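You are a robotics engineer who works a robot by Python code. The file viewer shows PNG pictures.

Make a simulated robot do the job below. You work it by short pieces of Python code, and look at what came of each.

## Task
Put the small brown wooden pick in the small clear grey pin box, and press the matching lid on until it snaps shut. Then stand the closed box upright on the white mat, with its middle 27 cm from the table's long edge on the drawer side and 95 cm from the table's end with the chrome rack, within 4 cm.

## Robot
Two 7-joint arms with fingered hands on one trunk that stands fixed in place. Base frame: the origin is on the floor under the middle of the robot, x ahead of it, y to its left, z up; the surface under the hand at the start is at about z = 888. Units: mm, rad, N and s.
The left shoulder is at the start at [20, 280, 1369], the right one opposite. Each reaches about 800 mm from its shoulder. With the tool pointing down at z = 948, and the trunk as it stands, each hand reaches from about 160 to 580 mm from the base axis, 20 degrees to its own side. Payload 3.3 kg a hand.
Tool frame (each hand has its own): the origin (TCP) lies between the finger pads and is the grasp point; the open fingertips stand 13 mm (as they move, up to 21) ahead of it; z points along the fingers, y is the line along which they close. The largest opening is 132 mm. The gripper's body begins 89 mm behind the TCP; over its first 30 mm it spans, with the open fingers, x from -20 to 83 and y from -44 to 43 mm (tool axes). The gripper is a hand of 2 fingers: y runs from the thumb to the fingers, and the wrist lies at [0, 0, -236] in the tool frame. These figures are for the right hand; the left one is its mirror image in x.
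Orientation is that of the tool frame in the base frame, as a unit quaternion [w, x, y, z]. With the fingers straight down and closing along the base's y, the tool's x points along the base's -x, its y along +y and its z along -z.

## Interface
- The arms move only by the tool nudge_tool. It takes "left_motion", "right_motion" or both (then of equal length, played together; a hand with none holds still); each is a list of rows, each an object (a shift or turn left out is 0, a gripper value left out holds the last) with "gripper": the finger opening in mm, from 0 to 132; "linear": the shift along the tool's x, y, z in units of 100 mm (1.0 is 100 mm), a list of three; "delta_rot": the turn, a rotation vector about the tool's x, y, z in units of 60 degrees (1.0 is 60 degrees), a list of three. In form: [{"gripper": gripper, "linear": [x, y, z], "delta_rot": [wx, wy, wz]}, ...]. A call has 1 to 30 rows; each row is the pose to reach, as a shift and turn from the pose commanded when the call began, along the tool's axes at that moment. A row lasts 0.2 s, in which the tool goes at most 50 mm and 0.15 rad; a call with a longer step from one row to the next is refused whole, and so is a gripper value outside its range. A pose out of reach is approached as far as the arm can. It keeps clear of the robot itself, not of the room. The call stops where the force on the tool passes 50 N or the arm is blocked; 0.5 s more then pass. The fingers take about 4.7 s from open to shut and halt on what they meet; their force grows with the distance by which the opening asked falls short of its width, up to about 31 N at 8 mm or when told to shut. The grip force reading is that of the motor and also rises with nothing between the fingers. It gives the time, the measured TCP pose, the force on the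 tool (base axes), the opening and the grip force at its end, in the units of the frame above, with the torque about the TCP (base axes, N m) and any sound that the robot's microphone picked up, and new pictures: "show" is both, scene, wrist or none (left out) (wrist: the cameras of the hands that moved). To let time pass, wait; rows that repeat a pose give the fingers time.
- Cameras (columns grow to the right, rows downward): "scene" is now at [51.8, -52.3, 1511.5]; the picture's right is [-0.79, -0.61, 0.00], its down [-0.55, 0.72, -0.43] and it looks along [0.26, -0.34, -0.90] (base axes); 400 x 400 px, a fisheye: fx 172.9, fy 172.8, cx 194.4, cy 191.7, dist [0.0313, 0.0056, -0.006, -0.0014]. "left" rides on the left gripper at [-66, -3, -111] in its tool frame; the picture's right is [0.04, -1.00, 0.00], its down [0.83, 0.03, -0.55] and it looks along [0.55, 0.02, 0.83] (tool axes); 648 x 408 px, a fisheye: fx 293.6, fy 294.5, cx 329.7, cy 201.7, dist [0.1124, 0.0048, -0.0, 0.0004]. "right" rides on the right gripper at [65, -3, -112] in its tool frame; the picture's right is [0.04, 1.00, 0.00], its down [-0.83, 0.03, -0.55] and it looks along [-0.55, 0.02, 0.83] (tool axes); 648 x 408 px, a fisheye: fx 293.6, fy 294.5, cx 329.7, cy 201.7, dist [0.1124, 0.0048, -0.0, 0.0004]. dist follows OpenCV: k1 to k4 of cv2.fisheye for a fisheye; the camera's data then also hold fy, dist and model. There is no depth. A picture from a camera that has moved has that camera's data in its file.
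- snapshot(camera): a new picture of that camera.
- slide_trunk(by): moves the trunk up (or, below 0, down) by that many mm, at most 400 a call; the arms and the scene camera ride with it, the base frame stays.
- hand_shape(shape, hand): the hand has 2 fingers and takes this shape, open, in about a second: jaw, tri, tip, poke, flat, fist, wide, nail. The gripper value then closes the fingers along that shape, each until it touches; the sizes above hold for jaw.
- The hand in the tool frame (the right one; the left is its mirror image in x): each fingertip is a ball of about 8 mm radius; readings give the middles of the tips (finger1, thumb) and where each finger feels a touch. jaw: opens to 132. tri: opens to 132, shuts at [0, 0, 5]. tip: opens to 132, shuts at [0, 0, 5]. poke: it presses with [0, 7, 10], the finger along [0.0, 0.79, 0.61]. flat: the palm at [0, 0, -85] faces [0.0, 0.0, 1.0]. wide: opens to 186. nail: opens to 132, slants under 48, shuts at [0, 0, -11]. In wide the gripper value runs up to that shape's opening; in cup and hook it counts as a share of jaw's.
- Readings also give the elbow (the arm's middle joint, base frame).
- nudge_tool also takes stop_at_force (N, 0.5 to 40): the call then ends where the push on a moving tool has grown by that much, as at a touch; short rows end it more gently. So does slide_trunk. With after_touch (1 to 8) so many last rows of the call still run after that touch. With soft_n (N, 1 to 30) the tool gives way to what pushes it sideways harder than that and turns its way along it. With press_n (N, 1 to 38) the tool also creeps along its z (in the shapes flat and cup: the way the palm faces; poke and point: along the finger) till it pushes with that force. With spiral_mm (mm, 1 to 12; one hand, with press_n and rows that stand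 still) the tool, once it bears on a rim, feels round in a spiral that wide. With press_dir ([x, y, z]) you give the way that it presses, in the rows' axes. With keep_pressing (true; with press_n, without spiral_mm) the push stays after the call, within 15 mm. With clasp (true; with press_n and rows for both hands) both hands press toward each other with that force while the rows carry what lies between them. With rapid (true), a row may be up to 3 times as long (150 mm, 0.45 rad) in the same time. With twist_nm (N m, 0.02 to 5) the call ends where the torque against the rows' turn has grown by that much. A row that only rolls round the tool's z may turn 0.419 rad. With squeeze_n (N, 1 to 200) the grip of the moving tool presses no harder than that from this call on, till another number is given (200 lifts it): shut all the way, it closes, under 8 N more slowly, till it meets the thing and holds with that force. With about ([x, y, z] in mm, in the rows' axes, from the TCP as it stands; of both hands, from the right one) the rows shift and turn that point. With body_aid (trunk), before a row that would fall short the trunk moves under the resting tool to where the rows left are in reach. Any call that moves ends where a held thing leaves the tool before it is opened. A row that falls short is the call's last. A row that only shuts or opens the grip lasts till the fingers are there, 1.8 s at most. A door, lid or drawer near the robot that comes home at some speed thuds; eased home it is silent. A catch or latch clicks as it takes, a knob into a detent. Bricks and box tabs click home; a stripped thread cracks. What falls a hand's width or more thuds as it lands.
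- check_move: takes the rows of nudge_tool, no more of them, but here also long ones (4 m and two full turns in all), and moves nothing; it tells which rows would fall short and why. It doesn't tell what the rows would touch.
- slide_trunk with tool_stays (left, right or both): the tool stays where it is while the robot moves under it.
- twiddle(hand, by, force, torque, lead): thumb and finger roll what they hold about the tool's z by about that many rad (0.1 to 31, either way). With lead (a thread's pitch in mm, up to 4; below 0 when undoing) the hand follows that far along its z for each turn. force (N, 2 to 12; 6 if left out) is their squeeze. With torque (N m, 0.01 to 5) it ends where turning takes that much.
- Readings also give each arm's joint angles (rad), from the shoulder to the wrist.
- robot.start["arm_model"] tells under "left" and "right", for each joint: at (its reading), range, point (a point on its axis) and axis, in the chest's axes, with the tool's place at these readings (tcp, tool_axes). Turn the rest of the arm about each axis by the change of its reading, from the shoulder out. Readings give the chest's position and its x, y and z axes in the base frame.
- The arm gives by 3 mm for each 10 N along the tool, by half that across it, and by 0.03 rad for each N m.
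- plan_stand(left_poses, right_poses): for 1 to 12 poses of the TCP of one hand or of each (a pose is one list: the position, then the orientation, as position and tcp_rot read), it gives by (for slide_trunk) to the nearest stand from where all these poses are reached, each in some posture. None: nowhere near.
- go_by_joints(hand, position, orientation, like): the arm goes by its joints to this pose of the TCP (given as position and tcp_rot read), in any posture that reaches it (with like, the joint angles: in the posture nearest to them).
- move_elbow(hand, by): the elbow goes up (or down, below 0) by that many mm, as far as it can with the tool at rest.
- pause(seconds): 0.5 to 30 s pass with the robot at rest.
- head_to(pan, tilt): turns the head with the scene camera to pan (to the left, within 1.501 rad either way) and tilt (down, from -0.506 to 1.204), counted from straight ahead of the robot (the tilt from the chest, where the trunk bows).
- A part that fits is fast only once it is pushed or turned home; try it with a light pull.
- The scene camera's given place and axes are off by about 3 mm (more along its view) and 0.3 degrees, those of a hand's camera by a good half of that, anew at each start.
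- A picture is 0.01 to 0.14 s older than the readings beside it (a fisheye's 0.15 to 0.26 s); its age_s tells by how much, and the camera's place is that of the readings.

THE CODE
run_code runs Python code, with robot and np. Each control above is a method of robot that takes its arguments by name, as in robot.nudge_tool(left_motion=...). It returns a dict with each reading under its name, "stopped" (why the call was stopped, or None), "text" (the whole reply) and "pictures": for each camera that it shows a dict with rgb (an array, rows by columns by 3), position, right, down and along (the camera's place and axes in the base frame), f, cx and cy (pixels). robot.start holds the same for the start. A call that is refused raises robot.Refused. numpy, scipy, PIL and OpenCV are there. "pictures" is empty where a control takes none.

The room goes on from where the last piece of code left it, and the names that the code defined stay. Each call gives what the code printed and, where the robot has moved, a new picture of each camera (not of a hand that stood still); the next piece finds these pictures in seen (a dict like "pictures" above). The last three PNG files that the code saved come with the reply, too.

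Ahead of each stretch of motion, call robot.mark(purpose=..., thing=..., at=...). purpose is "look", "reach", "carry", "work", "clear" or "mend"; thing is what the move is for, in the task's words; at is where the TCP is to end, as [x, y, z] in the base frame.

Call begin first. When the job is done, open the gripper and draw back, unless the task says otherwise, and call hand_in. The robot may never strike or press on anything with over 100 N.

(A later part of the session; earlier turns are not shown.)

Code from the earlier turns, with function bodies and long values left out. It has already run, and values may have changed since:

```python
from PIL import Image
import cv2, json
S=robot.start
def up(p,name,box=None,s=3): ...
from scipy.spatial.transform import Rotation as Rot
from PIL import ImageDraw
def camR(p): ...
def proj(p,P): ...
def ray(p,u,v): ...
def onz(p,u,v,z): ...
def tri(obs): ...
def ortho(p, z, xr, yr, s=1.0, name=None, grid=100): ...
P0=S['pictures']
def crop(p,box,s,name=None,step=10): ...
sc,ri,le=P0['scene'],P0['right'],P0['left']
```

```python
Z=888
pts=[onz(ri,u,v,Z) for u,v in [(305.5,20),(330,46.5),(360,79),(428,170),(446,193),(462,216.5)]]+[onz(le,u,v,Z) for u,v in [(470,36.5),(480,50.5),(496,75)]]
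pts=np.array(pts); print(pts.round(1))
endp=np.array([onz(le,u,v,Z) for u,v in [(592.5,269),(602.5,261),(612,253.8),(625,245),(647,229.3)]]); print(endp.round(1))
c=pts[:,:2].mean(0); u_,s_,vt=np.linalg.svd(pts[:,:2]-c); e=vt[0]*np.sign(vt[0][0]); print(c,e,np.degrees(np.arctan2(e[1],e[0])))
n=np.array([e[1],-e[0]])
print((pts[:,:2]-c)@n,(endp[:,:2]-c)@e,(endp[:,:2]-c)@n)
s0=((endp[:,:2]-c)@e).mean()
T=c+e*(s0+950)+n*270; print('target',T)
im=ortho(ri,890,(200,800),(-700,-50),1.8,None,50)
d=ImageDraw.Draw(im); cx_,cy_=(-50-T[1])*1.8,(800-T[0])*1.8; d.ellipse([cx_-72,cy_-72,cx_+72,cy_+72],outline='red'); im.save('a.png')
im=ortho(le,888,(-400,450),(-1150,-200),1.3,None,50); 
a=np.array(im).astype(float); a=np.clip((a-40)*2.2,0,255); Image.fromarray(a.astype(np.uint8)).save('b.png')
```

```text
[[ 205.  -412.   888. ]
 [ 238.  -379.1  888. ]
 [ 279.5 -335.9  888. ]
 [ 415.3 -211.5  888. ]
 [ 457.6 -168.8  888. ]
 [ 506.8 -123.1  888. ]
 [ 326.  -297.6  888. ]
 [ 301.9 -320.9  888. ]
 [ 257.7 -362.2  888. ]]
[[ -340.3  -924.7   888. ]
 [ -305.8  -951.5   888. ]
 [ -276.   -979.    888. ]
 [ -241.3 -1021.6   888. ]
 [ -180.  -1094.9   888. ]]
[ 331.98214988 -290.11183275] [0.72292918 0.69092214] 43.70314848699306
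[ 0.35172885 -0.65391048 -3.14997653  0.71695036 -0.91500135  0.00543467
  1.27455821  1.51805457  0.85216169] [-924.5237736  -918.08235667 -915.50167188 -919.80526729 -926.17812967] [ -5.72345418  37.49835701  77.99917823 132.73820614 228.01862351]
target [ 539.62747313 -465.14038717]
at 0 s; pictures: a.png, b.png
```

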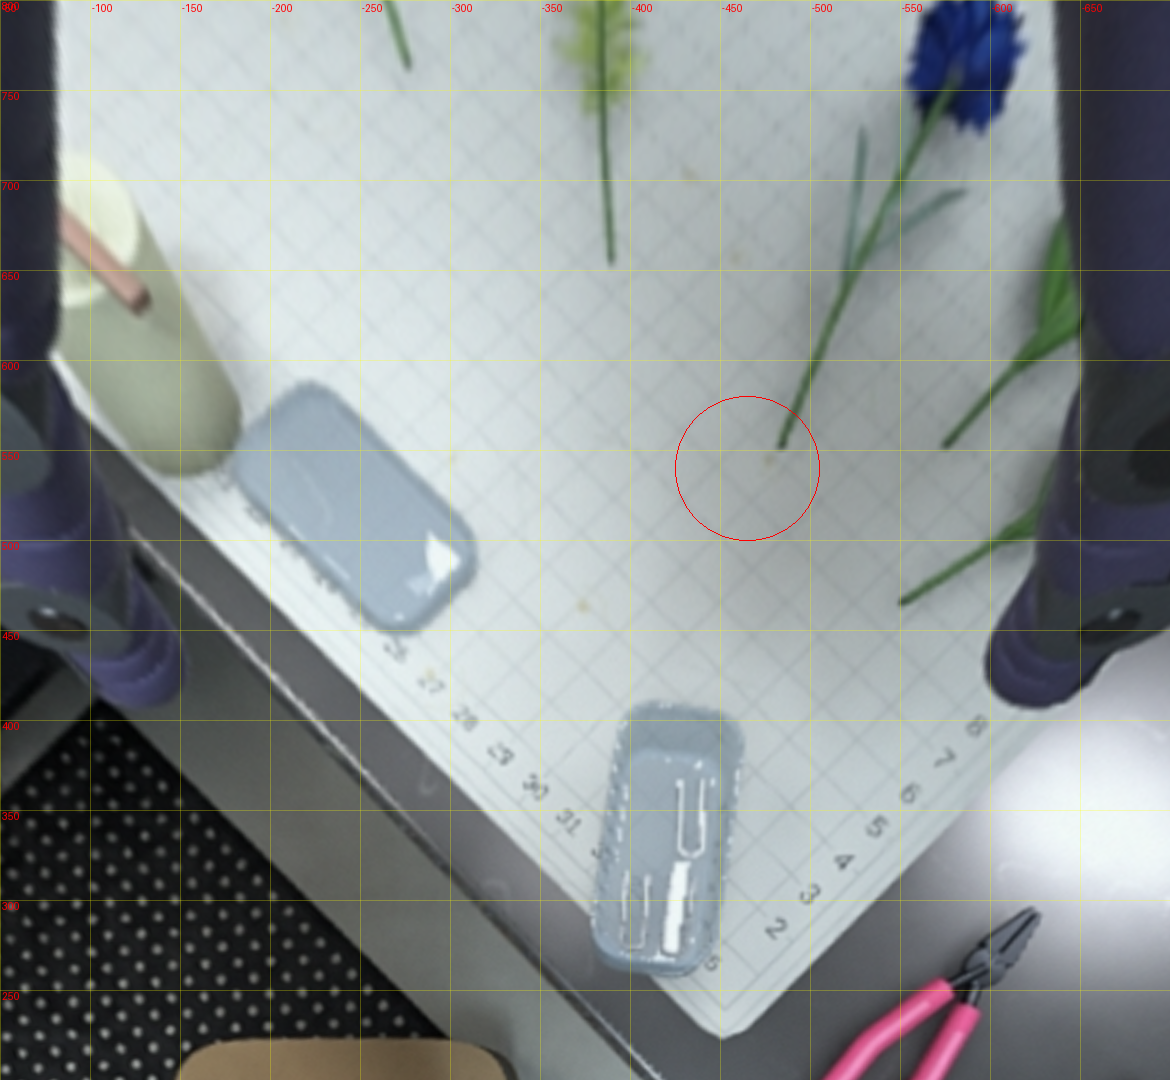

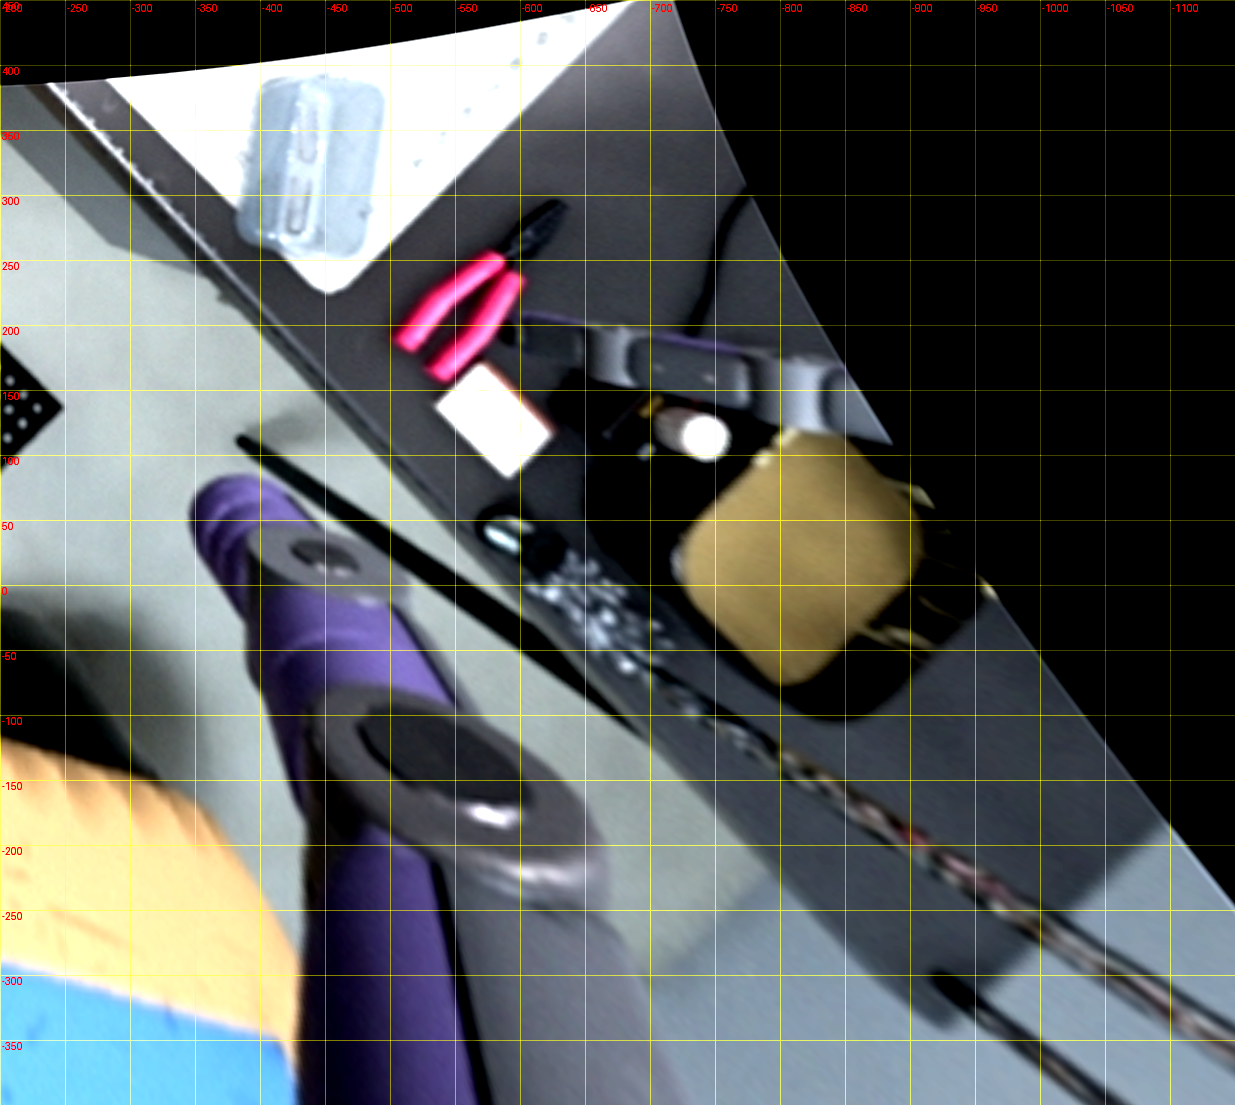

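```python
def R_down(yaw,lean=None):
    R=Rot.from_euler('z',yaw,degrees=True)*Rot.from_matrix(np.diag([-1.,1,-1]))
    if lean is not None: R=Rot.from_rotvec(np.radians(lean))*R
    return R
def q_of(R):
    q=R.as_quat(); return [float(q[3]),float(q[0]),float(q[1]),float(q[2])]
def R_of(q): return Rot.from_quat([q[1],q[2],q[3],q[0]])
print('pick ends',onz(sc,118.3,156.2,994),onz(sc,94,160.5,994))
poses={'pick':[570,-153,1000]+q_of(R_down(45)),'pickup':[570,-153,1060]+q_of(R_down(45)),'lid':[517,-248,900]+q_of(R_down(44)),'box':[322,-420,905]+q_of(R_down(-6)),'boxup':[322,-420,1020]+q_of(R_down(-6)),'tgt':[527,-452,915]+q_of(R_down(44)),'tgt2':[535,-441,915]+q_of(R_down(-6))}
for k,v in poses.items():
    r=robot.plan_stand(right_poses=[v]); print(k,r['text'])
print(robot.plan_stand(right_poses=list(poses.values()))['text'])
```

```text
pick ends [ 540.84623347 -190.35544368  994.        ] [ 621.23435037 -111.09771719  994.        ]
pick by: None
pickup by: None
lid by: -300.0
box by: 0.0
boxup by: 0.0
tgt by: -200.0
tgt2 by: -200.0
by: None
at 0 s; pictures: scene
```

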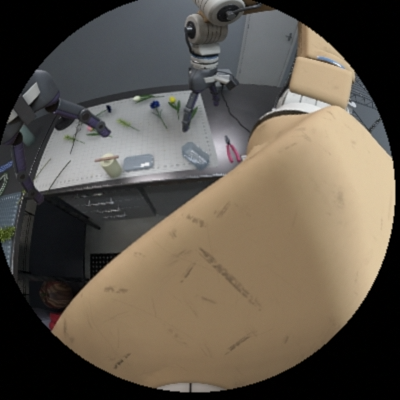

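```python
from scipy.optimize import least_squares
AM=S['arm_model']
def fk(q,hand='right',chest=None,full=False):
    m=AM[hand]; R=np.eye(3); t=np.zeros(3); pts=[]
    for i in range(7):
        p=np.array(m['point'][i]); a=np.array(m['axis'][i]); a=a/np.linalg.norm(a)
        pts.append(R@p+t)
        Ri=cv2.Rodrigues(a*(q[i]-m['at'][i]))[0]
        t=R@(p-Ri@p)+t; R=R@Ri
    P=R@np.array(m['tcp'])+t; Rt=R@np.array(m['tool_axes']).T
    cp,ca=chest if chest is not None else (np.array(S['chest position']),np.array(S['chest axes']))
    ca=np.array(ca).T
    if full: return ca@P+cp,ca@Rt,np.array(pts)@ca.T+cp
    return ca@P+cp,ca@Rt
print(fk(S['right_joint angles'],full=True))
def ik(P,R,q0,hand='right',chest=None,w=0.5,margin=0.03):
    rg=np.array(AM[hand]['range']); lo,hi=rg[:,0]+margin,rg[:,1]-margin
    Rm=R.as_matrix(); q0=np.clip(q0,lo+1e-3,hi-1e-3)
    def f(q):
        p,r=fk(q,hand,chest)
        return np.r_[p-P,200*cv2.Rodrigues(r@Rm.T)[0].ravel(),w*(q-q0)]
    s=least_squares(f,q0,bounds=(lo,hi),max_nfev=60)
    return s.x,np.linalg.norm(s.fun[:3]),np.linalg.norm(s.fun[3:6])/200
q0=np.array(S['right_joint angles'])
for dz in [0,-100,-200]:
    ch=(np.array(S['chest position'])+[0,0,dz],S['chest axes'])
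    for k,v in poses.items():
        q,ep,er=ik(np.array(v[:3]),R_of(v[3:]),q0,chest=ch)
        print(dz,k,q.round(2),round(ep,1),round(er,3))
```

```text
(array([ 271.17153241, -377.13690944, 1187.76405683]), array([[-1.00002589,  0.00138472,  0.00132277],
       [ 0.00140665,  1.00000369, -0.00109572],
       [-0.00142335, -0.00109652, -1.00003068]]), array([[  20.82432   , -214.38664   , 1369.36144   ],
       [  20.81155453, -280.48686   , 1369.31601994],
       [  36.54726398, -343.38698261, 1427.84688813],
       [ 100.99424672, -483.61173186, 1564.06172106],
       [ 239.81383625, -362.59318645, 1486.11998514],
       [ 270.85312479, -376.92155213, 1424.07127972],
       [ 271.00137141, -376.95530144, 1369.06927895]]))
0 pick [-1.12  2.54  0.69  1.75 -0.45  0.11  0.36] 134.2 0.474
0 pickup [-1.12  2.54  0.83  1.7  -0.59  0.17  0.36] 104.6 0.471
0 lid [-1.12  2.54  0.39  1.79 -0.3   0.06  0.32] 142.7 0.346
0 box [-1.12  2.47 -0.    1.91 -0.21 -0.01  1.04] 42.1 0.069
0 boxup [-0.98  2.21  0.46  1.96 -0.88  0.1   0.98] 0.0 0.0
0 tgt [-1.12  2.54  0.11  1.52 -0.2   0.22  0.18] 105.0 0.257
0 tgt2 [-1.12  2.54  0.13  1.52 -0.21  0.21  1.06] 108.8 0.268
-100 pick [-1.12  2.54  0.94  1.66 -0.7   0.2   0.34] 89.9 0.468
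-100 pickup [-1.12  2.54  1.11  1.6  -0.89  0.25  0.31] 75.8 0.469
-100 lid [-1.12  2.54  0.61  1.7  -0.53  0.17  0.32] 76.3 0.317
-100 box [-1.01  2.25  0.4   1.94 -0.79  0.08  0.99] 0.0 0.0
-100 boxup [-0.57  2.3   0.3   2.05 -0.93  0.35  1.02] 0.0 0.0
-100 tgt [-1.12  2.54  0.29  1.32 -0.45  0.45  0.08] 42.2 0.195
-100 tgt2 [-1.12  2.54  0.31  1.33 -0.46  0.43  0.96] 46.0 0.211
-200 pick [-1.12  2.54  1.23  1.56 -1.01  0.27  0.27] 71.1 0.477
-200 pickup [-1.12  2.54  1.41  1.5  -1.18  0.27  0.22] 69.5 0.504
-200 lid [-1.12  2.54  0.93  1.58 -0.92  0.29  0.25] 41.3 0.264
-200 box [-0.62  2.3   0.29  2.05 -0.9   0.31  1.03] 0.0 0.0
-200 boxup [-0.31  2.41  0.3   1.98 -1.07  0.65  0.95] 0.0 0.0
-200 tgt [-1.12  2.54  0.64  1.06 -0.99  0.59 -0.25] 18.7 0.139
-200 tgt2 [-1.12  2.54  0.66  1.09 -0.98  0.56  0.65] 21.5 0.157
at 0 s; pictures: none, as the robot has not moved
```

```python
rng=np.random.default_rng(0)
rg=np.array(AM['right']['range'])
print(fk(np.zeros(7),full=True))
pp=np.array(AM['right']['point']); print([round(float(np.linalg.norm(pp[i]-pp[j])),1) for i,j in [(1,3),(3,5),(5,6)]])
for q4 in [0.05,0.2,0.3,0.5,0.8,1.0]:
    _,_,p_=fk([0,0,0,q4,0,0,0],full=True); print(q4,np.linalg.norm(p_[5]-p_[1]).round(1))
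for dz in [0,-150]:
    ch=(np.array(S['chest position'])+[0,0,dz],S['chest axes'])
    for k,v in poses.items():
        sol=[ik(np.array(v[:3]),R_of(v[3:]),rng.uniform(rg[:,0],rg[:,1]),chest=ch,w=0.2) for _ in range(14)]
        sol.sort(key=lambda s:s[1]+200*s[2])
        for q,ep,er in sol[:3]: print(dz,k,q.round(2),round(ep,1),round(er,3),fk(q,chest=ch,full=True)[2][3].round())
```

```text
(array([  19.37235203, -280.5730045 ,  572.97313472]), array([[ 2.69405575e-04,  1.00001091e+00, -1.77650406e-03],
       [ 1.00002057e+00, -2.65521037e-04, -3.67562951e-05],
       [-1.34991657e-04, -1.77956846e-03, -1.00003057e+00]]), array([[  20.82432   , -214.38664   , 1369.36144   ],
       [  20.82332521, -280.48686236, 1369.31752195],
       [  20.57953451, -280.5474294 , 1281.96821419],
       [  48.56121619, -280.5481086 , 1078.03650487],
       [  19.8823882 , -280.55979504,  880.12356058],
       [  19.83263412, -280.57830982,  809.28022188],
       [  19.67746531, -280.636015  ,  754.27825996]]))
[292.6, 244.6, 55.0]
0.05 561.3
0.2 562.9
0.3 562.2
0.5 556.6
0.8 537.9
1.0 518.7
0 pick [ 1.23 -0.22 -0.08  0.2  -0.   -1.4  -2.13] 7.2 0.041 [ 298. -216. 1301.]
0 pick [ 1.23 -0.22 -0.08  0.2  -0.   -1.4  -2.13] 7.2 0.041 [ 298. -216. 1301.]
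0 pick [ 1.23 -0.22 -0.08  0.2  -0.   -1.4  -2.13] 7.2 0.041 [ 298. -216. 1301.]
0 pickup [ 1.34 -0.22 -0.05  0.2  -0.   -1.53 -2.13] 2.4 0.014 [ 303. -215. 1332.]
0 pickup [ 1.34 -0.22 -0.05  0.2  -0.   -1.53 -2.13] 2.4 0.014 [ 303. -215. 1331.]
0 pickup [ 1.34 -0.22 -0.05  0.2  -0.   -1.53 -2.13] 2.4 0.014 [ 303. -215. 1332.]
0 lid [ 1.12 -0.14  0.24  0.06  0.64 -1.09 -2.9 ] 0.0 0.0 [ 293. -246. 1268.]
0 lid [ 0.82 -0.05 -0.04  0.64  0.03 -1.47 -2.3 ] 0.0 0.0 [ 253. -264. 1192.]
0 lid [ 1.03  0.05 -0.23  0.28 -0.67 -1.21 -1.62] 0.0 0.0 [ 284. -288. 1242.]
0 box [ 1.22 -0.27  1.75  1.61  1.31 -0.35  1.92] 0.0 0.0 [ 290. -231. 1266.]
0 box [ 0.77  1.02 -1.06  1.59 -1.37 -0.39  0.53] 0.0 0.0 [ 152. -515. 1254.]
0 box [ 0.14  0.04  0.47  1.75 -0.1  -1.89 -1.85] 0.0 0.0 [  85. -304. 1085.]
0 boxup [ 1.49  1.16 -1.65  1.9  -1.44 -0.08  0.84] 0.0 0.0 [ 163. -536. 1356.]
0 boxup [-0.98  2.22  0.44  1.96 -0.87  0.1   0.98] 0.0 0.0 [ 189. -505. 1452.]
0 boxup [ 1.81 -0.21  2.09  1.95  1.05  0.05  1.55] 0.0 0.0 [ 306. -245. 1423.]
0 tgt [ 1.06  0.29  0.16  0.2  -0.   -1.25 -2.66] 6.6 0.036 [ 277. -367. 1257.]
0 tgt [ 1.06  0.29  0.16  0.2  -0.   -1.25 -2.66] 6.6 0.036 [ 277. -367. 1257.]
0 tgt [ 1.06  0.29  0.16  0.2  -0.   -1.25 -2.66] 6.6 0.036 [ 277. -367. 1257.]
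0 tgt2 [ 1.06  0.27  0.15  0.2  -0.   -1.24 -1.77] 8.5 0.045 [ 279. -361. 1258.]
0 tgt2 [ 1.06  0.27  0.15  0.2  -0.   -1.24 -1.77] 8.5 0.045 [ 279. -361. 1258.]
0 tgt2 [ 1.06  0.27  0.15  0.2  -0.   -1.24 -1.77] 8.5 0.045 [ 279. -361. 1258.]
-150 pick [ 1.87 -0.19 -2.54  0.54 -1.05  0.97  0.13] 14.2 0.111 [ 298. -210. 1280.]
-150 pick [ 1.87 -0.19 -2.54  0.54 -1.05  0.97  0.13] 14.2 0.111 [ 298. -210. 1280.]
-150 pick [ 1.87 -0.19 -2.54  0.54 -1.05  0.97  0.13] 14.2 0.111 [ 298. -210. 1280.]
-150 pickup [ 1.61 -0.23  0.01  0.2  -0.   -1.8  -2.13] 2.6 0.015 [ 303. -215. 1259.]
-150 pickup [ 1.61 -0.23  0.01  0.2  -0.   -1.8  -2.13] 2.6 0.015 [ 303. -215. 1259.]
-150 pickup [ 1.61 -0.23  0.01  0.2  -0.   -1.8  -2.13] 2.6 0.015 [ 303. -215. 1259.]
-150 lid [ 1.68  0.11 -2.15  0.69 -1.27  0.5  -0.14] 0.0 0.0 [ 313. -289. 1236.]
-150 lid [ 1.13 -0.08 -0.48  0.56  1.37 -1.98  2.88] 0.0 0.0 [ 293. -244. 1119.]
-150 lid [ 1.61  0.06 -1.95  0.46 -1.43  0.35 -0.35] 0.0 0.0 [ 313. -272. 1219.]
-150 box [ 2.13  1.06 -2.39  1.98 -1.17  0.11  0.94] 0.0 0.0 [ 167. -525. 1285.]
-150 box [-0.97  2.11  0.67  1.99 -1.12  0.12  0.95] 0.0 0.0 [ 168. -522. 1294.]
-150 box [ 1.77  1.16 -1.88  1.95 -1.43  0.03  0.89] 0.0 0.0 [ 161. -536. 1239.]
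-150 boxup [-0.37  2.54  0.05  2.06 -0.69  0.54  1.07] 0.0 0.0 [ 135. -445. 1432.]
-150 boxup [ 2.26 -0.25  2.02  2.03  1.05  0.49  1.49] 0.0 0.0 [ 251. -232. 1393.]
-150 boxup [-0.42  2.36  0.27  2.04 -0.97  0.5   1.01] 0.0 0.0 [ 133. -479. 1403.]
-150 tgt [ 1.26  0.23 -0.01  0.38  0.87 -1.68  2.86] 0.0 0.0 [ 299. -346. 1158.]
-150 tgt [ 1.05  0.28  0.11  0.78  0.15 -1.85 -2.79] 0.0 0.0 [ 276. -365. 1104.]
-150 tgt [ 1.33  0.22  0.05  0.25  0.9  -1.58  2.82] 0.0 0.0 [ 303. -344. 1177.]
-150 tgt2 [ 1.39  0.39 -0.    0.1  -0.8  -1.48 -1.06] 0.0 0.0 [ 290. -392. 1199.]
-150 tgt2 [ 1.16  0.24 -0.02  0.56  0.61 -1.77 -2.28] 0.0 0.0 [ 292. -349. 1133.]
-150 tgt2 [ 1.31  0.39  0.1   0.24 -0.82 -1.58 -1.05] 0.0 0.0 [ 288. -393. 1178.]
at 0 s; pictures: none, as the robot has not moved
```

```python
def R_yl(yaw,lean):
    # lean>0: fingers point outward along yaw direction (about tool y)
    return Rot.from_euler('z',yaw,degrees=True)*Rot.from_euler('y',-lean,degrees=True)*Rot.from_matrix(np.diag([-1.,1,-1]))
print(R_yl(45,12).as_matrix().round(2))
def ik_q3(P,R,q3,q0,chest):
    Rm=R.as_matrix()
    def f(x):
        q=np.r_[x[:2],q3,x[2:]]; p,r=fk(q,'right',chest)
        return np.r_[p-P,200*cv2.Rodrigues(r@Rm.T)[0].ravel()]
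    s=least_squares(f,np.r_[q0[:2],q0[3:]],max_nfev=40)
    return np.r_[s.x[:2],q3,s.x[2:]],np.linalg.norm(s.fun)
keys={'pick':([581,-151,1000],45,12),'pickup':([570,-162,1070],45,12),'boxupL':([322,-420,1000],-6,12),'boxL':([322,-420,905],-6,12),'lid':([517,-248,900],44,0),'lidup':([517,-248,980],44,0),'boxtop':([322,-420,945],-6,0),'tgt':([527,-452,915],20,0)}
for dz in [0,-100]:
    ch=(np.array(S['chest position'])+[0,0,dz],S['chest axes'])
    for k,(P,y,l) in keys.items():
        q=np.array([0.8,0,0,0.9,0,-1.6,-2.]); print(dz,k)
        for i,q3 in enumerate(np.arange(0,-2.5,-0.1)):
            q,err=ik_q3(np.array(P),R_yl(y,l),q3,q,ch)
            if i%4==0: print('   ',q.round(2),round(err,1),'margin',round(min((q-rg[:,0]).min(),(rg[:,1]-q).min()),2),fk(q,chest=ch,full=True)[2][3].round())
```

```text
] 0.0 margin -0.94 [ 173. -518. 1292.]
    [ 1.42  0.94 -2.4   1.94  2.61 -2.59 -2.25] 0.0 margin -1.14 [ 203. -504. 1320.]
0 boxL
    [ 0.04  0.26  0.    1.81  1.32 -1.81 -2.74] 0.0 margin 0.14 [  59. -354. 1089.]
    [ 0.15  0.53 -0.4   1.69  1.9  -2.03 -2.92] 0.0 margin -0.43 [  84. -417. 1119.]
    [ 0.3   0.71 -0.8   1.61  2.18 -2.24 -2.88] 0.0 margin -0.72 [ 109. -456. 1152.]
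    [ 0.5   0.82 -1.2   1.56  2.38 -2.41 -2.78] 0.0 margin -0.91 [ 135. -474. 1182.]
    [ 0.72  0.85 -1.6   1.52  2.54 -2.55 -2.66] 0.0 margin -1.07 [ 162. -480. 1208.]
    [ 0.94  0.82 -2.    1.48  2.69 -2.67 -2.52] 0.0 margin -1.23 [ 189. -476. 1231.]
    [ 1.12  0.73 -2.4   1.45  2.87 -2.77 -2.34] 0.0 margin -1.41 [ 219. -460. 1250.]
0 lid
    [ 0.88 -0.12  0.    0.53  0.46 -1.4  -2.7 ] 0.0 margin 0.28 [ 262. -246. 1207.]
    [ 1.16  0.02 -0.4   0.01 -0.73 -1.   -1.54] 3.3 margin -0.02 [ 298. -276. 1276.]
    [ 1.19  0.03 -0.8   0.03 -1.02 -0.69 -1.14] 13.2 margin -0.0 [ 299. -268. 1279.]
    [ 1.21  0.03 -1.2   0.12 -1.15 -0.37 -0.84] 17.4 margin 0.08 [ 298. -264. 1276.]
    [ 1.24  0.03 -1.6   0.21 -1.17 -0.04 -0.59] 17.6 margin 0.18 [ 297. -261. 1274.]
    [ 1.28  0.01 -2.    0.29 -1.09  0.29 -0.34] 14.5 margin 0.25 [ 297. -258. 1275.]
    [ 1.31 -0.03 -2.4   0.34 -0.91  0.61 -0.06] 7.9 margin 0.17 [ 296. -252. 1274.]
0 lidup
    [ 0.8  -0.05  0.    0.98 -0.16 -1.78 -2.15] 0.0 margin 0.22 [ 250. -267. 1187.]
    [ 0.87 -0.06 -0.4   0.86  1.08 -1.82 -3.09] 15.7 margin -0.09 [ 260. -252. 1203.]
    [ 0.98  0.01 -0.8   0.7   1.79 -2.18 -3.61] 36.2 margin -0.61 [ 273. -264. 1223.]
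    [ 1.08  0.04 -1.2   0.45  2.04 -2.62 -3.74] 39.6 margin -0.74 [ 283. -264. 1240.]
    [ 1.13  0.05 -1.6   0.31  2.12 -3.03 -3.67] 41.9 margin -1.02 [ 285. -265. 1244.]
    [ 1.17  0.04 -2.    0.2   2.2  -3.41 -3.55] 45.7 margin -1.4 [ 285. -267. 1245.]
    [ 1.21  0.03 -2.4   0.11  2.33 -3.76 -3.34] 52.1 margin -1.75 [ 286. -270. 1245.]
0 boxtop
    [ 0.13  0.36  0.    1.81  0.8  -2.09 -2.24] 0.0 margin -0.08 [  83. -384. 1103.]
    [ 0.24  0.61 -0.4   1.72  1.38 -2.23 -2.47] 0.0 margin -0.22 [ 103. -438. 1137.]
    [ 0.42  0.77 -0.8   1.63  1.75 -2.42 -2.56] 0.0 margin -0.41 [ 129. -470. 1174.]
    [ 0.64  0.86 -1.2   1.56  2.   -2.59 -2.58] 0.0 margin -0.59 [ 153. -484. 1207.]
    [ 0.87  0.88 -1.6   1.5   2.21 -2.76 -2.54] 0.0 margin -0.75 [ 178. -488. 1235.]
    [ 1.09  0.85 -2.    1.44  2.4  -2.93 -2.47] 0.0 margin -0.93 [ 203. -482. 1261.]
    [ 1.28  0.75 -2.4   1.37  2.62 -3.1  -2.34] 0.0 margin -1.15 [ 231. -465. 1283.]
0 tgt
    [ 1.12  0.34  0.    0.08 -0.33 -1.15 -1.92] 13.0 margin 0.05 [ 280. -376. 1274.]
    [ 1.19  0.37 -0.4  -0.01 -0.79 -0.88 -1.4 ] 25.3 margin -0.05 [ 286. -376. 1291.]
    [ 1.21  0.39 -0.8   0.05 -1.04 -0.58 -1.03] 32.9 margin 0.02 [ 287. -372. 1288.]
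    [ 1.23  0.4  -1.2   0.15 -1.13 -0.26 -0.74] 35.7 margin 0.12 [ 286. -371. 1285.]
    [ 1.26  0.4  -1.6   0.23 -1.12  0.06 -0.49] 34.9 margin 0.2 [ 286. -369. 1283.]
    [ 1.3   0.38 -2.    0.29 -1.02  0.37 -0.24] 31.0 margin 0.25 [ 288. -364. 1283.]
    [ 1.32  0.33 -2.4   0.3  -0.81  0.68  0.05] 23.8 margin 0.17 [ 288. -357. 1278.]
-100 pick
    [ 1.1  -0.21  0.    0.83  0.12 -1.76 -2.29] 0.0 margin 0.19 [ 287. -220. 1164.]
    [ 1.1  -0.2  -0.4   0.86  1.12 -1.87 -3.02] 28.0 margin -0.02 [ 284. -211. 1163.]
    [ 1.22 -0.12 -0.8   0.63  1.83 -2.28 -3.56] 45.5 margin -0.56 [ 297. -224. 1189.]
    [ 1.31 -0.1  -1.2   0.41  2.03 -2.73 -3.64] 48.7 margin -0.72 [ 301. -226. 1204.]
    [ 1.36 -0.09 -1.6   0.27  2.12 -3.14 -3.57] 51.5 margin -1.13 [ 302. -227. 1207.]
    [ 1.39 -0.09 -2.    0.15  2.2  -3.53 -3.44] 55.9 margin -1.52 [ 302. -228. 1206.]
    [ 1.42 -0.11 -2.4   0.05  2.33 -3.88 -3.23] 63.4 margin -1.87 [ 302. -230. 1205.]
-100 pickup
    [ 1.17 -0.2   0.    0.96  0.11 -1.97 -2.28] 0.0 margin 0.04 [ 294. -224. 1182.]
    [ 1.3  -0.18 -0.4   0.7   1.16 -2.02 -3.11] 8.7 margin -0.1 [ 302. -218. 1218.]
    [ 1.37 -0.11 -0.8   0.57  1.64 -2.37 -3.46] 24.4 margin -0.45 [ 306. -227. 1231.]
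    [ 1.45 -0.08 -1.2   0.38  1.85 -2.79 -3.58] 30.2 margin -0.78 [ 308. -230. 1243.]
    [ 1.49 -0.08 -1.6   0.23  1.94 -3.22 -3.6 ] 33.7 margin -1.21 [ 308. -230. 1246.]
    [ 1.52 -0.09 -2.    0.07  1.99 -3.64 -3.59] 37.3 margin -1.64 [ 308. -230. 1242.]
    [ 1.46 -0.12 -2.4  -0.29  1.79 -4.13 -3.81] 40.7 margin -2.12 [ 304. -226. 1217.]
-100 boxupL
    [ 0.24  0.63  0.    2.26  0.82 -2.48 -2.07] 0.0 margin -0.47 [ 103. -453. 1048.]
    [ 0.34  0.96 -0.4   2.24  1.3  -2.52 -2.11] 0.0 margin -0.52 [ 104. -512. 1112.]
    [ 0.58  1.13 -0.8   2.22  1.59 -2.56 -2.13] 0.0 margin -0.56 [ 116. -535. 1159.]
    [ 0.87  1.2  -1.2   2.21  1.78 -2.6  -2.14] 0.0 margin -0.59 [ 127. -542. 1193.]
    [ 1.18  1.22 -1.6   2.2   1.94 -2.62 -2.14] 0.0 margin -0.62 [ 138. -544. 1220.]
    [ 1.49  1.19 -2.    2.19  2.09 -2.65 -2.14] 0.0 margin -0.65 [ 152. -541. 1247.]
    [ 1.78  1.1  -2.4   2.18  2.29 -2.69 -2.13] 0.0 margin -0.82 [ 170. -532. 1279.]
-100 boxL
    [ 0.04  0.47  0.    2.13  0.91 -2.13 -2.22] 0.0 margin -0.13 [  58. -411. 1010.]
    [ 0.14  0.78 -0.4   2.09  1.45 -2.22 -2.31] 0.0 margin -0.22 [  77. -477. 1060.]
    [ 0.35  0.96 -0.8   2.05  1.79 -2.31 -2.35] 0.0 margin -0.33 [ 102. -508. 1104.]
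    [ 0.62  1.05 -1.2   2.03  2.02 -2.39 -2.35] 0.0 margin -0.56 [ 126. -520. 1139.]
    [ 0.91  1.08 -1.6   2.    2.21 -2.45 -2.33] 0.0 margin -0.74 [ 149. -523. 1168.]
    [ 1.19  1.04 -2.    1.98  2.39 -2.52 -2.3 ] 0.0 margin -0.92 [ 172. -519. 1195.]
    [ 1.44  0.95 -2.4   1.96  2.59 -2.59 -2.24] 0.0 margin -1.13 [ 202. -506. 1223.]
-100 lid
    [ 0.82 -0.05  0.    1.03 -0.13 -1.85 -2.18] 0.0 margin 0.16 [ 252. -265. 1090.]
    [ 0.93 -0.06 -0.4   0.82  1.11 -1.86 -3.13] 8.2 margin -0.13 [ 269. -253. 1116.]
    [ 1.02  0.01 -0.8   0.68  1.72 -2.2  -3.57] 28.0 margin -0.57 [ 279. -264. 1133.]
    [ 1.12  0.03 -1.2   0.45  1.98 -2.63 -3.71] 32.6 margin -0.71 [ 287. -264. 1150.]
    [ 1.17  0.04 -1.6   0.3   2.07 -3.04 -3.67] 35.4 margin -1.04 [ 289. -265. 1154.]
    [ 1.21  0.04 -2.    0.18  2.15 -3.44 -3.58] 39.1 margin -1.43 [ 290. -267. 1155.]
    [ 1.23  0.03 -2.4   0.06  2.25 -3.82 -3.42] 45.4 margin -1.81 [ 289. -269. 1152.]
-100 lidup
    [ 0.91 -0.06  0.    1.15 -0.08 -2.07 -2.22] 0.0 margin -0.06 [ 268. -262. 1113.]
    [ 0.98  0.03 -0.4   1.05  0.73 -2.11 -2.79] 0.0 margin -0.1 [ 278. -279. 1129.]
    [ 1.2   0.   -0.8   0.58  1.51 -2.3  -3.46] 3.7 margin -0.46 [ 299. -261. 1181.]
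    [ 1.27  0.03 -1.2   0.42  1.75 -2.69 -3.63] 11.4 margin -0.68 [ 303. -263. 1193.]
    [ 1.33  0.04 -1.6   0.27  1.86 -3.1  -3.68] 15.3 margin -1.1 [ 304. -263. 1197.]
    [ 1.36  0.03 -2.    0.11  1.92 -3.53 -3.7 ] 18.6 margin -1.52 [ 303. -264. 1195.]
    [ 1.33  0.   -2.4  -0.15  1.85 -3.98 -3.8 ] 21.5 margin -1.97 [ 299. -263. 1180.]
-100 boxtop
    [ 0.26  0.5   0.    2.01  0.67 -2.42 -2.09] 0.0 margin -0.42 [ 112. -421. 1030.]
    [ 0.35  0.8  -0.4   1.97  1.18 -2.52 -2.22] 0.0 margin -0.51 [ 118. -481. 1080.]
    [ 0.56  0.97 -0.8   1.92  1.52 -2.62 -2.28] 0.0 margin -0.61 [ 134. -509. 1125.]
    [ 0.82  1.05 -1.2   1.89  1.76 -2.71 -2.31] 0.0 margin -0.71 [ 150. -520. 1162.]
    [ 1.1   1.07 -1.6   1.85  1.95 -2.8  -2.32] 0.0 margin -0.8 [ 167. -522. 1193.]
    [ 1.37  1.03 -2.    1.82  2.14 -2.9  -2.3 ] 0.0 margin -0.89 [ 186. -518. 1223.]
    [ 1.61  0.93 -2.4   1.77  2.37 -3.02 -2.26] 0.0 margin -1.01 [ 210. -503. 1255.]
-100 tgt
    [ 1.05  0.23  0.    0.61  0.7  -1.69 -2.81] 10.4 margin 0.19 [ 281. -346. 1152.]
    [ 0.99  0.29 -0.4   0.77  1.41 -1.97 -3.29] 44.8 margin -0.29 [ 271. -353. 1135.]
    [ 1.08  0.37 -0.8   0.55  1.91 -2.39 -3.67] 54.6 margin -0.67 [ 276. -366. 1155.]
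    [ 1.15  0.4  -1.2   0.38  2.04 -2.79 -3.69] 57.2 margin -0.78 [ 279. -369. 1164.]
    [ 1.2   0.41 -1.6   0.26  2.12 -3.17 -3.61] 59.9 margin -1.16 [ 279. -370. 1166.]
    [ 1.24  0.41 -2.    0.17  2.2  -3.53 -3.48] 64.2 margin -1.53 [ 279. -373. 1167.]
    [ 1.28  0.4  -2.4   0.11  2.35 -3.84 -3.25] 71.4 margin -1.84 [ 279. -376. 1170.]
at 0 s; pictures: none, as the robot has not moved
```

```python
from scipy.optimize import minimize
def best(P,R,qi,ch):
    Rm=R.as_matrix(); P=np.array(P,float)
    q,ep,er=ik(P,R,np.array(qi),chest=ch,w=0.3,margin=0.0)
    if ep>0.5: return q,-ep
    def eq(x):
        p,r=fk(x[:7],'right',ch); return np.r_[(p-P)/200,cv2.Rodrigues(r@Rm.T)[0].ravel()]
    lo=rg[:,0].copy(); lo[3]=0.2
    s=minimize(lambda x:-x[7],np.r_[q,0],constraints=[{'type':'eq','fun':eq},{'type':'ineq','fun':lambda x:np.r_[x[:7]-lo-x[7],rg[:,1]-x[:7]-x[7]]}],method='SLSQP')
    return s.x[:7],s.x[7]
keys={'pick':([581,-151,1000],45,12),'pick20':([581,-151,1000],45,20),'pickup':([560,-172,1070],45,20),'lid':([517,-248,900],44,0),'lid12':([517,-248,900],44,12),'lidup':([500,-265,980],44,0),'boxtop':([322,-420,945],-6,0),'tgt':([527,-452,915],20,0),'tgt12':([535,-441,915],-6,12)}
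for dz in [50,0,-60,-120,-200]:
    ch=(np.array(S['chest position'])+[0,0,dz],S['chest axes'])
    for k,(P,y,l) in keys.items():
        q,m=best(P,R_yl(y,l),[1.7,0.2,-2.2,0.9,-1.1,0.5,0.1],ch)
        print(dz,k,q.round(2),round(m,2),fk(q,chest=ch,full=True)[2][3].round())
```

```text
50 pick [ 1.38 -0.15 -2.57  0.3  -0.6   0.74  0.28] -6.56 [ 296. -221. 1341.]
50 pick20 [ 1.34 -0.08 -2.16  0.27 -0.77  0.53 -0.08] -13783605231.6 [ 298. -233. 1339.]
50 pickup [ 1.6   0.26 -2.01  0.99 -0.85  0.25  0.08] 0.0 [ 309. -332. 1416.]
50 lid [ 1.2  -0.05 -2.57  0.29 -0.67  0.65  0.13] -10.58 [ 282. -252. 1291.]
50 lid12 [ 1.25  0.15 -2.33  0.58 -0.57  0.41  0.05] 0.0 [ 291. -305. 1309.]
50 lidup [ 1.42  0.13 -2.17  0.6  -1.07  0.39 -0.14] 0.4 [ 307. -294. 1359.]
50 boxtop [ 1.47  0.97 -2.21  1.66 -0.85 -0.11  0.77] 0.0 [ 202. -508. 1384.]
50 tgt [ 1.19  0.31 -2.57  0.24 -0.53  0.74  0.3 ] -20.14 [ 274. -354. 1292.]
50 tgt12 [ 1.16  0.3  -2.57  0.22 -0.41  0.66  0.83] -1.96 [ 270. -351. 1283.]
0 pick [ 1.49 -0.16 -2.57  0.34 -0.68  0.82  0.26] -1.56 [ 303. -220. 1323.]
0 pick20 [ 1.53  0.08 -2.09  0.67 -0.81  0.39  0.03] 0.0 [ 312. -280. 1342.]
0 pickup [ 1.68  0.29 -1.91  1.04 -1.    0.24  0.05] 0.0 [ 307. -339. 1391.]
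0 lid [ 1.31 -0.05 -2.57  0.34 -0.79  0.73  0.08] -2.49 [ 295. -250. 1272.]
0 lid12 [ 1.41  0.28 -2.23  0.88 -0.69  0.29  0.05] 0.0 [ 300. -339. 1306.]
0 lidup [ 1.58  0.21 -2.19  0.85 -1.09  0.4  -0.03] 0.38 [ 311. -318. 1356.]
0 boxtop [ 1.68  1.02 -2.28  1.8  -0.95 -0.08  0.84] 0.0 [ 193. -517. 1369.]
0 tgt [ 1.31  0.31 -2.57  0.28 -0.68  0.8   0.2 ] -11.93 [ 287. -355. 1273.]
0 tgt12 [ 1.35  0.44 -2.2   0.52 -0.77  0.39  0.49] 0.0 [ 284. -384. 1293.]
-60 pick [ 1.63 -0.15 -2.49  0.38 -0.85  0.86  0.16] 0.0 [ 307. -219. 1302.]
-60 pick20 [ 1.66  0.13 -2.03  0.8  -0.92  0.38  0.05] 0.53 [ 313. -294. 1322.]
-60 pickup [ 1.81  0.29 -1.9   1.05 -1.09  0.32  0.07] 0.0 [ 302. -339. 1367.]
-60 lid [ 1.46 -0.   -2.32  0.44 -1.07  0.6  -0.12] 0.24 [ 308. -260. 1257.]
-60 lid12 [ 1.57  0.36 -2.19  1.08 -0.79  0.26  0.09] 0.0 [ 301. -362. 1292.]
-60 lidup [ 1.75  0.24 -2.22  1.   -1.13  0.46  0.04] 0.0 [ 308. -328. 1342.]
-60 boxtop [ 1.86  1.08 -2.25  1.91 -1.13 -0.01  0.89] 0.0 [ 176. -527. 1337.]
-60 tgt [ 1.46  0.32 -2.57  0.34 -0.86  0.85  0.09] -6.58 [ 297. -358. 1253.]
-60 tgt12 [ 1.52  0.57 -2.11  0.78 -0.92  0.27  0.47] 0.0 [ 278. -417. 1282.]
-120 pick [ 1.8  -0.12 -2.5   0.54 -0.85  0.91  0.22] 0.0 [ 306. -230. 1292.]
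-120 pick20 [ 1.78  0.14 -2.    0.82 -1.03  0.44  0.05] 0.0 [ 309. -295. 1298.]
-120 pickup [ 2.01  0.25 -2.1   1.07 -1.    0.54  0.19] 0.46 [ 288. -328. 1358.]
-120 lid [ 1.64  0.1  -2.24  0.71 -1.16  0.53 -0.07] 0.0 [ 313. -287. 1252.]
-120 lid12 [ 1.65  0.43 -2.01  1.17 -1.01  0.22  0.04] 0.0 [ 296. -379. 1259.]
-120 lidup [ 1.88  0.24 -2.21  1.03 -1.23  0.54  0.01] 0.0 [ 301. -329. 1320.]
-120 boxtop [ 2.11  1.09 -2.31  1.99 -1.24  0.12  0.93] 0.0 [ 163. -529. 1312.]
-120 tgt [ 1.6   0.33 -2.57  0.4  -1.02  0.87 -0.01] -4.67 [ 302. -361. 1234.]
-120 tgt12 [ 1.68  0.62 -2.11  0.91 -1.04  0.27  0.49] 0.0 [ 272. -430. 1262.]
-200 pick [ 1.95 -0.14 -2.57  0.53 -0.9   1.07  0.21] -1.82 [ 296. -225. 1253.]
-200 pick20 [ 1.97  0.08 -2.15  0.78 -1.05  0.67  0.1 ] 0.42 [ 296. -280. 1268.]
-200 pickup [ 2.15  0.14 -2.2   0.89 -1.1   0.78  0.11] 0.37 [ 274. -298. 1315.]
-200 lid [ 1.85  0.11 -2.31  0.84 -1.21  0.66 -0.02] 0.26 [ 307. -293. 1230.]
-200 lid12 [ 1.78  0.46 -1.89  1.2  -1.21  0.26  0.02] 0.0 [ 290. -385. 1218.]
-200 lidup [ 2.    0.18 -2.2   0.88 -1.44  0.66 -0.16] 0.0 [ 292. -310. 1275.]
-200 boxtop [ 2.43  1.03 -2.42  2.01 -1.34  0.34  0.95] 0.0 [ 145. -520. 1282.]
-200 tgt [ 1.79  0.34 -2.57  0.48 -1.21  0.89 -0.13] -6.05 [ 299. -364. 1207.]
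-200 tgt12 [ 1.87  0.62 -2.13  0.93 -1.2   0.33  0.46] 0.0 [ 266. -429. 1228.]
at 0 s; pictures: none, as the robot has not moved
```

```python
ch=(np.array(S['chest position'])+[0,0,-90],S['chest axes'])
qa,ep,er=ik(np.array([490,-243,1070.]),R_yl(44.6,15),np.array([1.8,0.4,-2.0,1.3,-1.05,0.4,0.15]),chest=ch)
print(qa.round(2),ep,er)
for t in np.linspace(0,1,9):
    p,r,pts_=fk(q0+(qa-q0)*t,chest=ch,full=True); print(round(t,2),p.round(),r[:,2].round(2),pts_[3].round())
def show(r,h='right'):
    print('t',r['t'],'stopped',r['stopped'],'pos',r[h+'_position'],'rot',r[h+'_tcp_rot'],'F',r[h+'_force'],'M',r[h+'_moment'],'open',r[h+'_opening'],'grip',r[h+'_finger_force'],'q',r[h+'_joint angles'],'chest',r['chest position'])
robot.mark(purpose='reach',thing='small brown wooden pick',at=[274,-380,1104])
r=robot.slide_trunk(by=-90); print(r['text'])
```

```text
[ 1.96  0.57 -1.9   1.48 -1.22  0.3   0.17] 0.0002399118545362509 0.0
0.0 [ 271. -377. 1098.] [ 0. -0. -1.] [ 101. -484. 1474.]
0.12 [ 291. -416. 1103.] [ 0.15  0.15 -0.98] [  47. -528. 1432.]
0.25 [ 307. -429. 1085.] [ 0.25  0.31 -0.92] [  22. -558. 1371.]
0.38 [ 331. -407. 1058.] [ 0.3   0.47 -0.83] [  33. -572. 1307.]
0.5 [ 362. -359. 1035.] [ 0.27  0.59 -0.76] [  74. -567. 1259.]
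0.62 [ 393. -298. 1024.] [ 0.19  0.64 -0.74] [ 135. -547. 1240.]
0.75 [ 419. -248. 1024.] [ 0.1   0.6  -0.79] [ 197. -513. 1256.]
0.88 [ 448. -226. 1034.] [ 0.09  0.44 -0.89] [ 244. -468. 1302.]
1.0 [ 490. -243. 1070.] [ 0.18  0.18 -0.97] [ 265. -415. 1369.]
t: 1.7
left_position: [280.7, -42.7, 1244.8]
left_tcp_rot: [0.0, 0.002, 1.0, 0.0]
left_force: [-0.4, -0.1, -0.1]
left_moment: [-0.01, 0.03, 0.01]
left_opening: 131.7
left_finger_force: 0.1
left_shape: jaw
left_fingertips: [[0.0, 74.0, 6.2], [0.4, -75.9, 4.9]]
left_joint angles: [2.758, -0.293, -2.03, 1.414, -0.696, 1.213, -1.117]
left_elbow: [136.6, 170.6, 1523.5]
right_position: [274.3, -379.1, 1103.8]
right_tcp_rot: [-0.002, 0.0, 1.0, 0.002]
right_force: [0.7, -0.2, -0.5]
right_moment: [0.0, -0.01, -0.02]
right_opening: 131.9
right_finger_force: 0.2
right_shape: jaw
right_fingertips: [[0.5, 73.7, 5.5], [0.7, -74.0, 5.7]]
right_joint angles: [-0.234, 2.365, 0.304, 2.327, -0.969, 0.506, 1.145]
right_elbow: [102.1, -477.6, 1482.1]
trunk travel left (down, up): [-560.0, 201.0]
chest position: [4.5, -3.1, 1286.2]
chest axes: [[0.9999, 0.0, -0.0112], [0.0, 1.0, 0.002], [0.0112, -0.002, 0.9999]]
head pan, tilt: [-0.918, 1.119]
at 2 s; pictures: scene, right, left
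```

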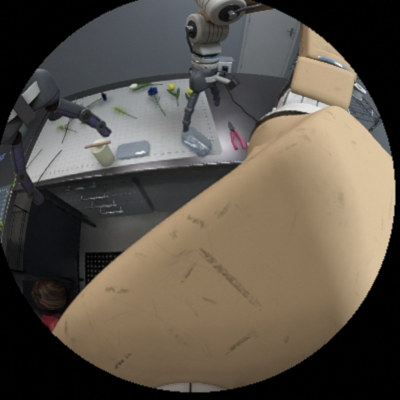

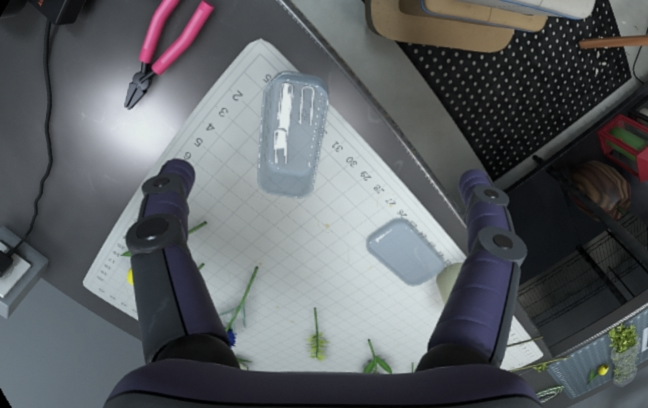

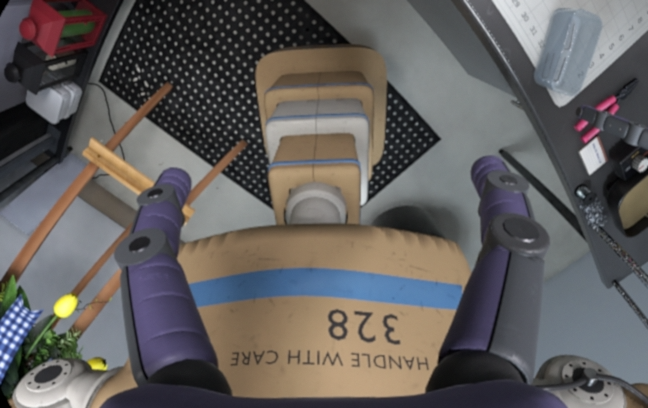

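```python
def snap(cam,n=4):
    ps=[robot.snapshot(camera=cam)['pictures'][cam] for _ in range(n)]
    p=dict(ps[-1]); p['rgb']=np.mean([x['rgb'].astype(float) for x in ps],0).round().astype(np.uint8); return p
cur=r
P1={k:seen[k] for k in seen}
print({k:(P1[k]['position'],P1[k]['along']) for k in P1})
crop(P1['right'],(240,30,350,210),6,'a.png')
crop(P1['right'],(355,200,480,310),8,'b.png')
im=ortho(P1['left'],888,(-400,450),(-1150,-200),1.3,None,50); 
a=np.array(im).astype(float); a=np.clip((a-30)*1.5,0,255); Image.fromarray(a.astype(np.uint8)).save('c.png')
```

```text
{'scene': (array([  53.4,  -51.9, 1422. ]), array([ 0.2636, -0.3448, -0.9009])), 'right': (array([ 207.5, -380.8, 1215.7]), array([ 0.551 ,  0.0249, -0.8342])), 'left': (array([ 346. ,  -44.4, 1357.1]), array([-0.5534,  0.023 , -0.8325]))}
at 2 s; pictures: a.png, b.png, c.png
```

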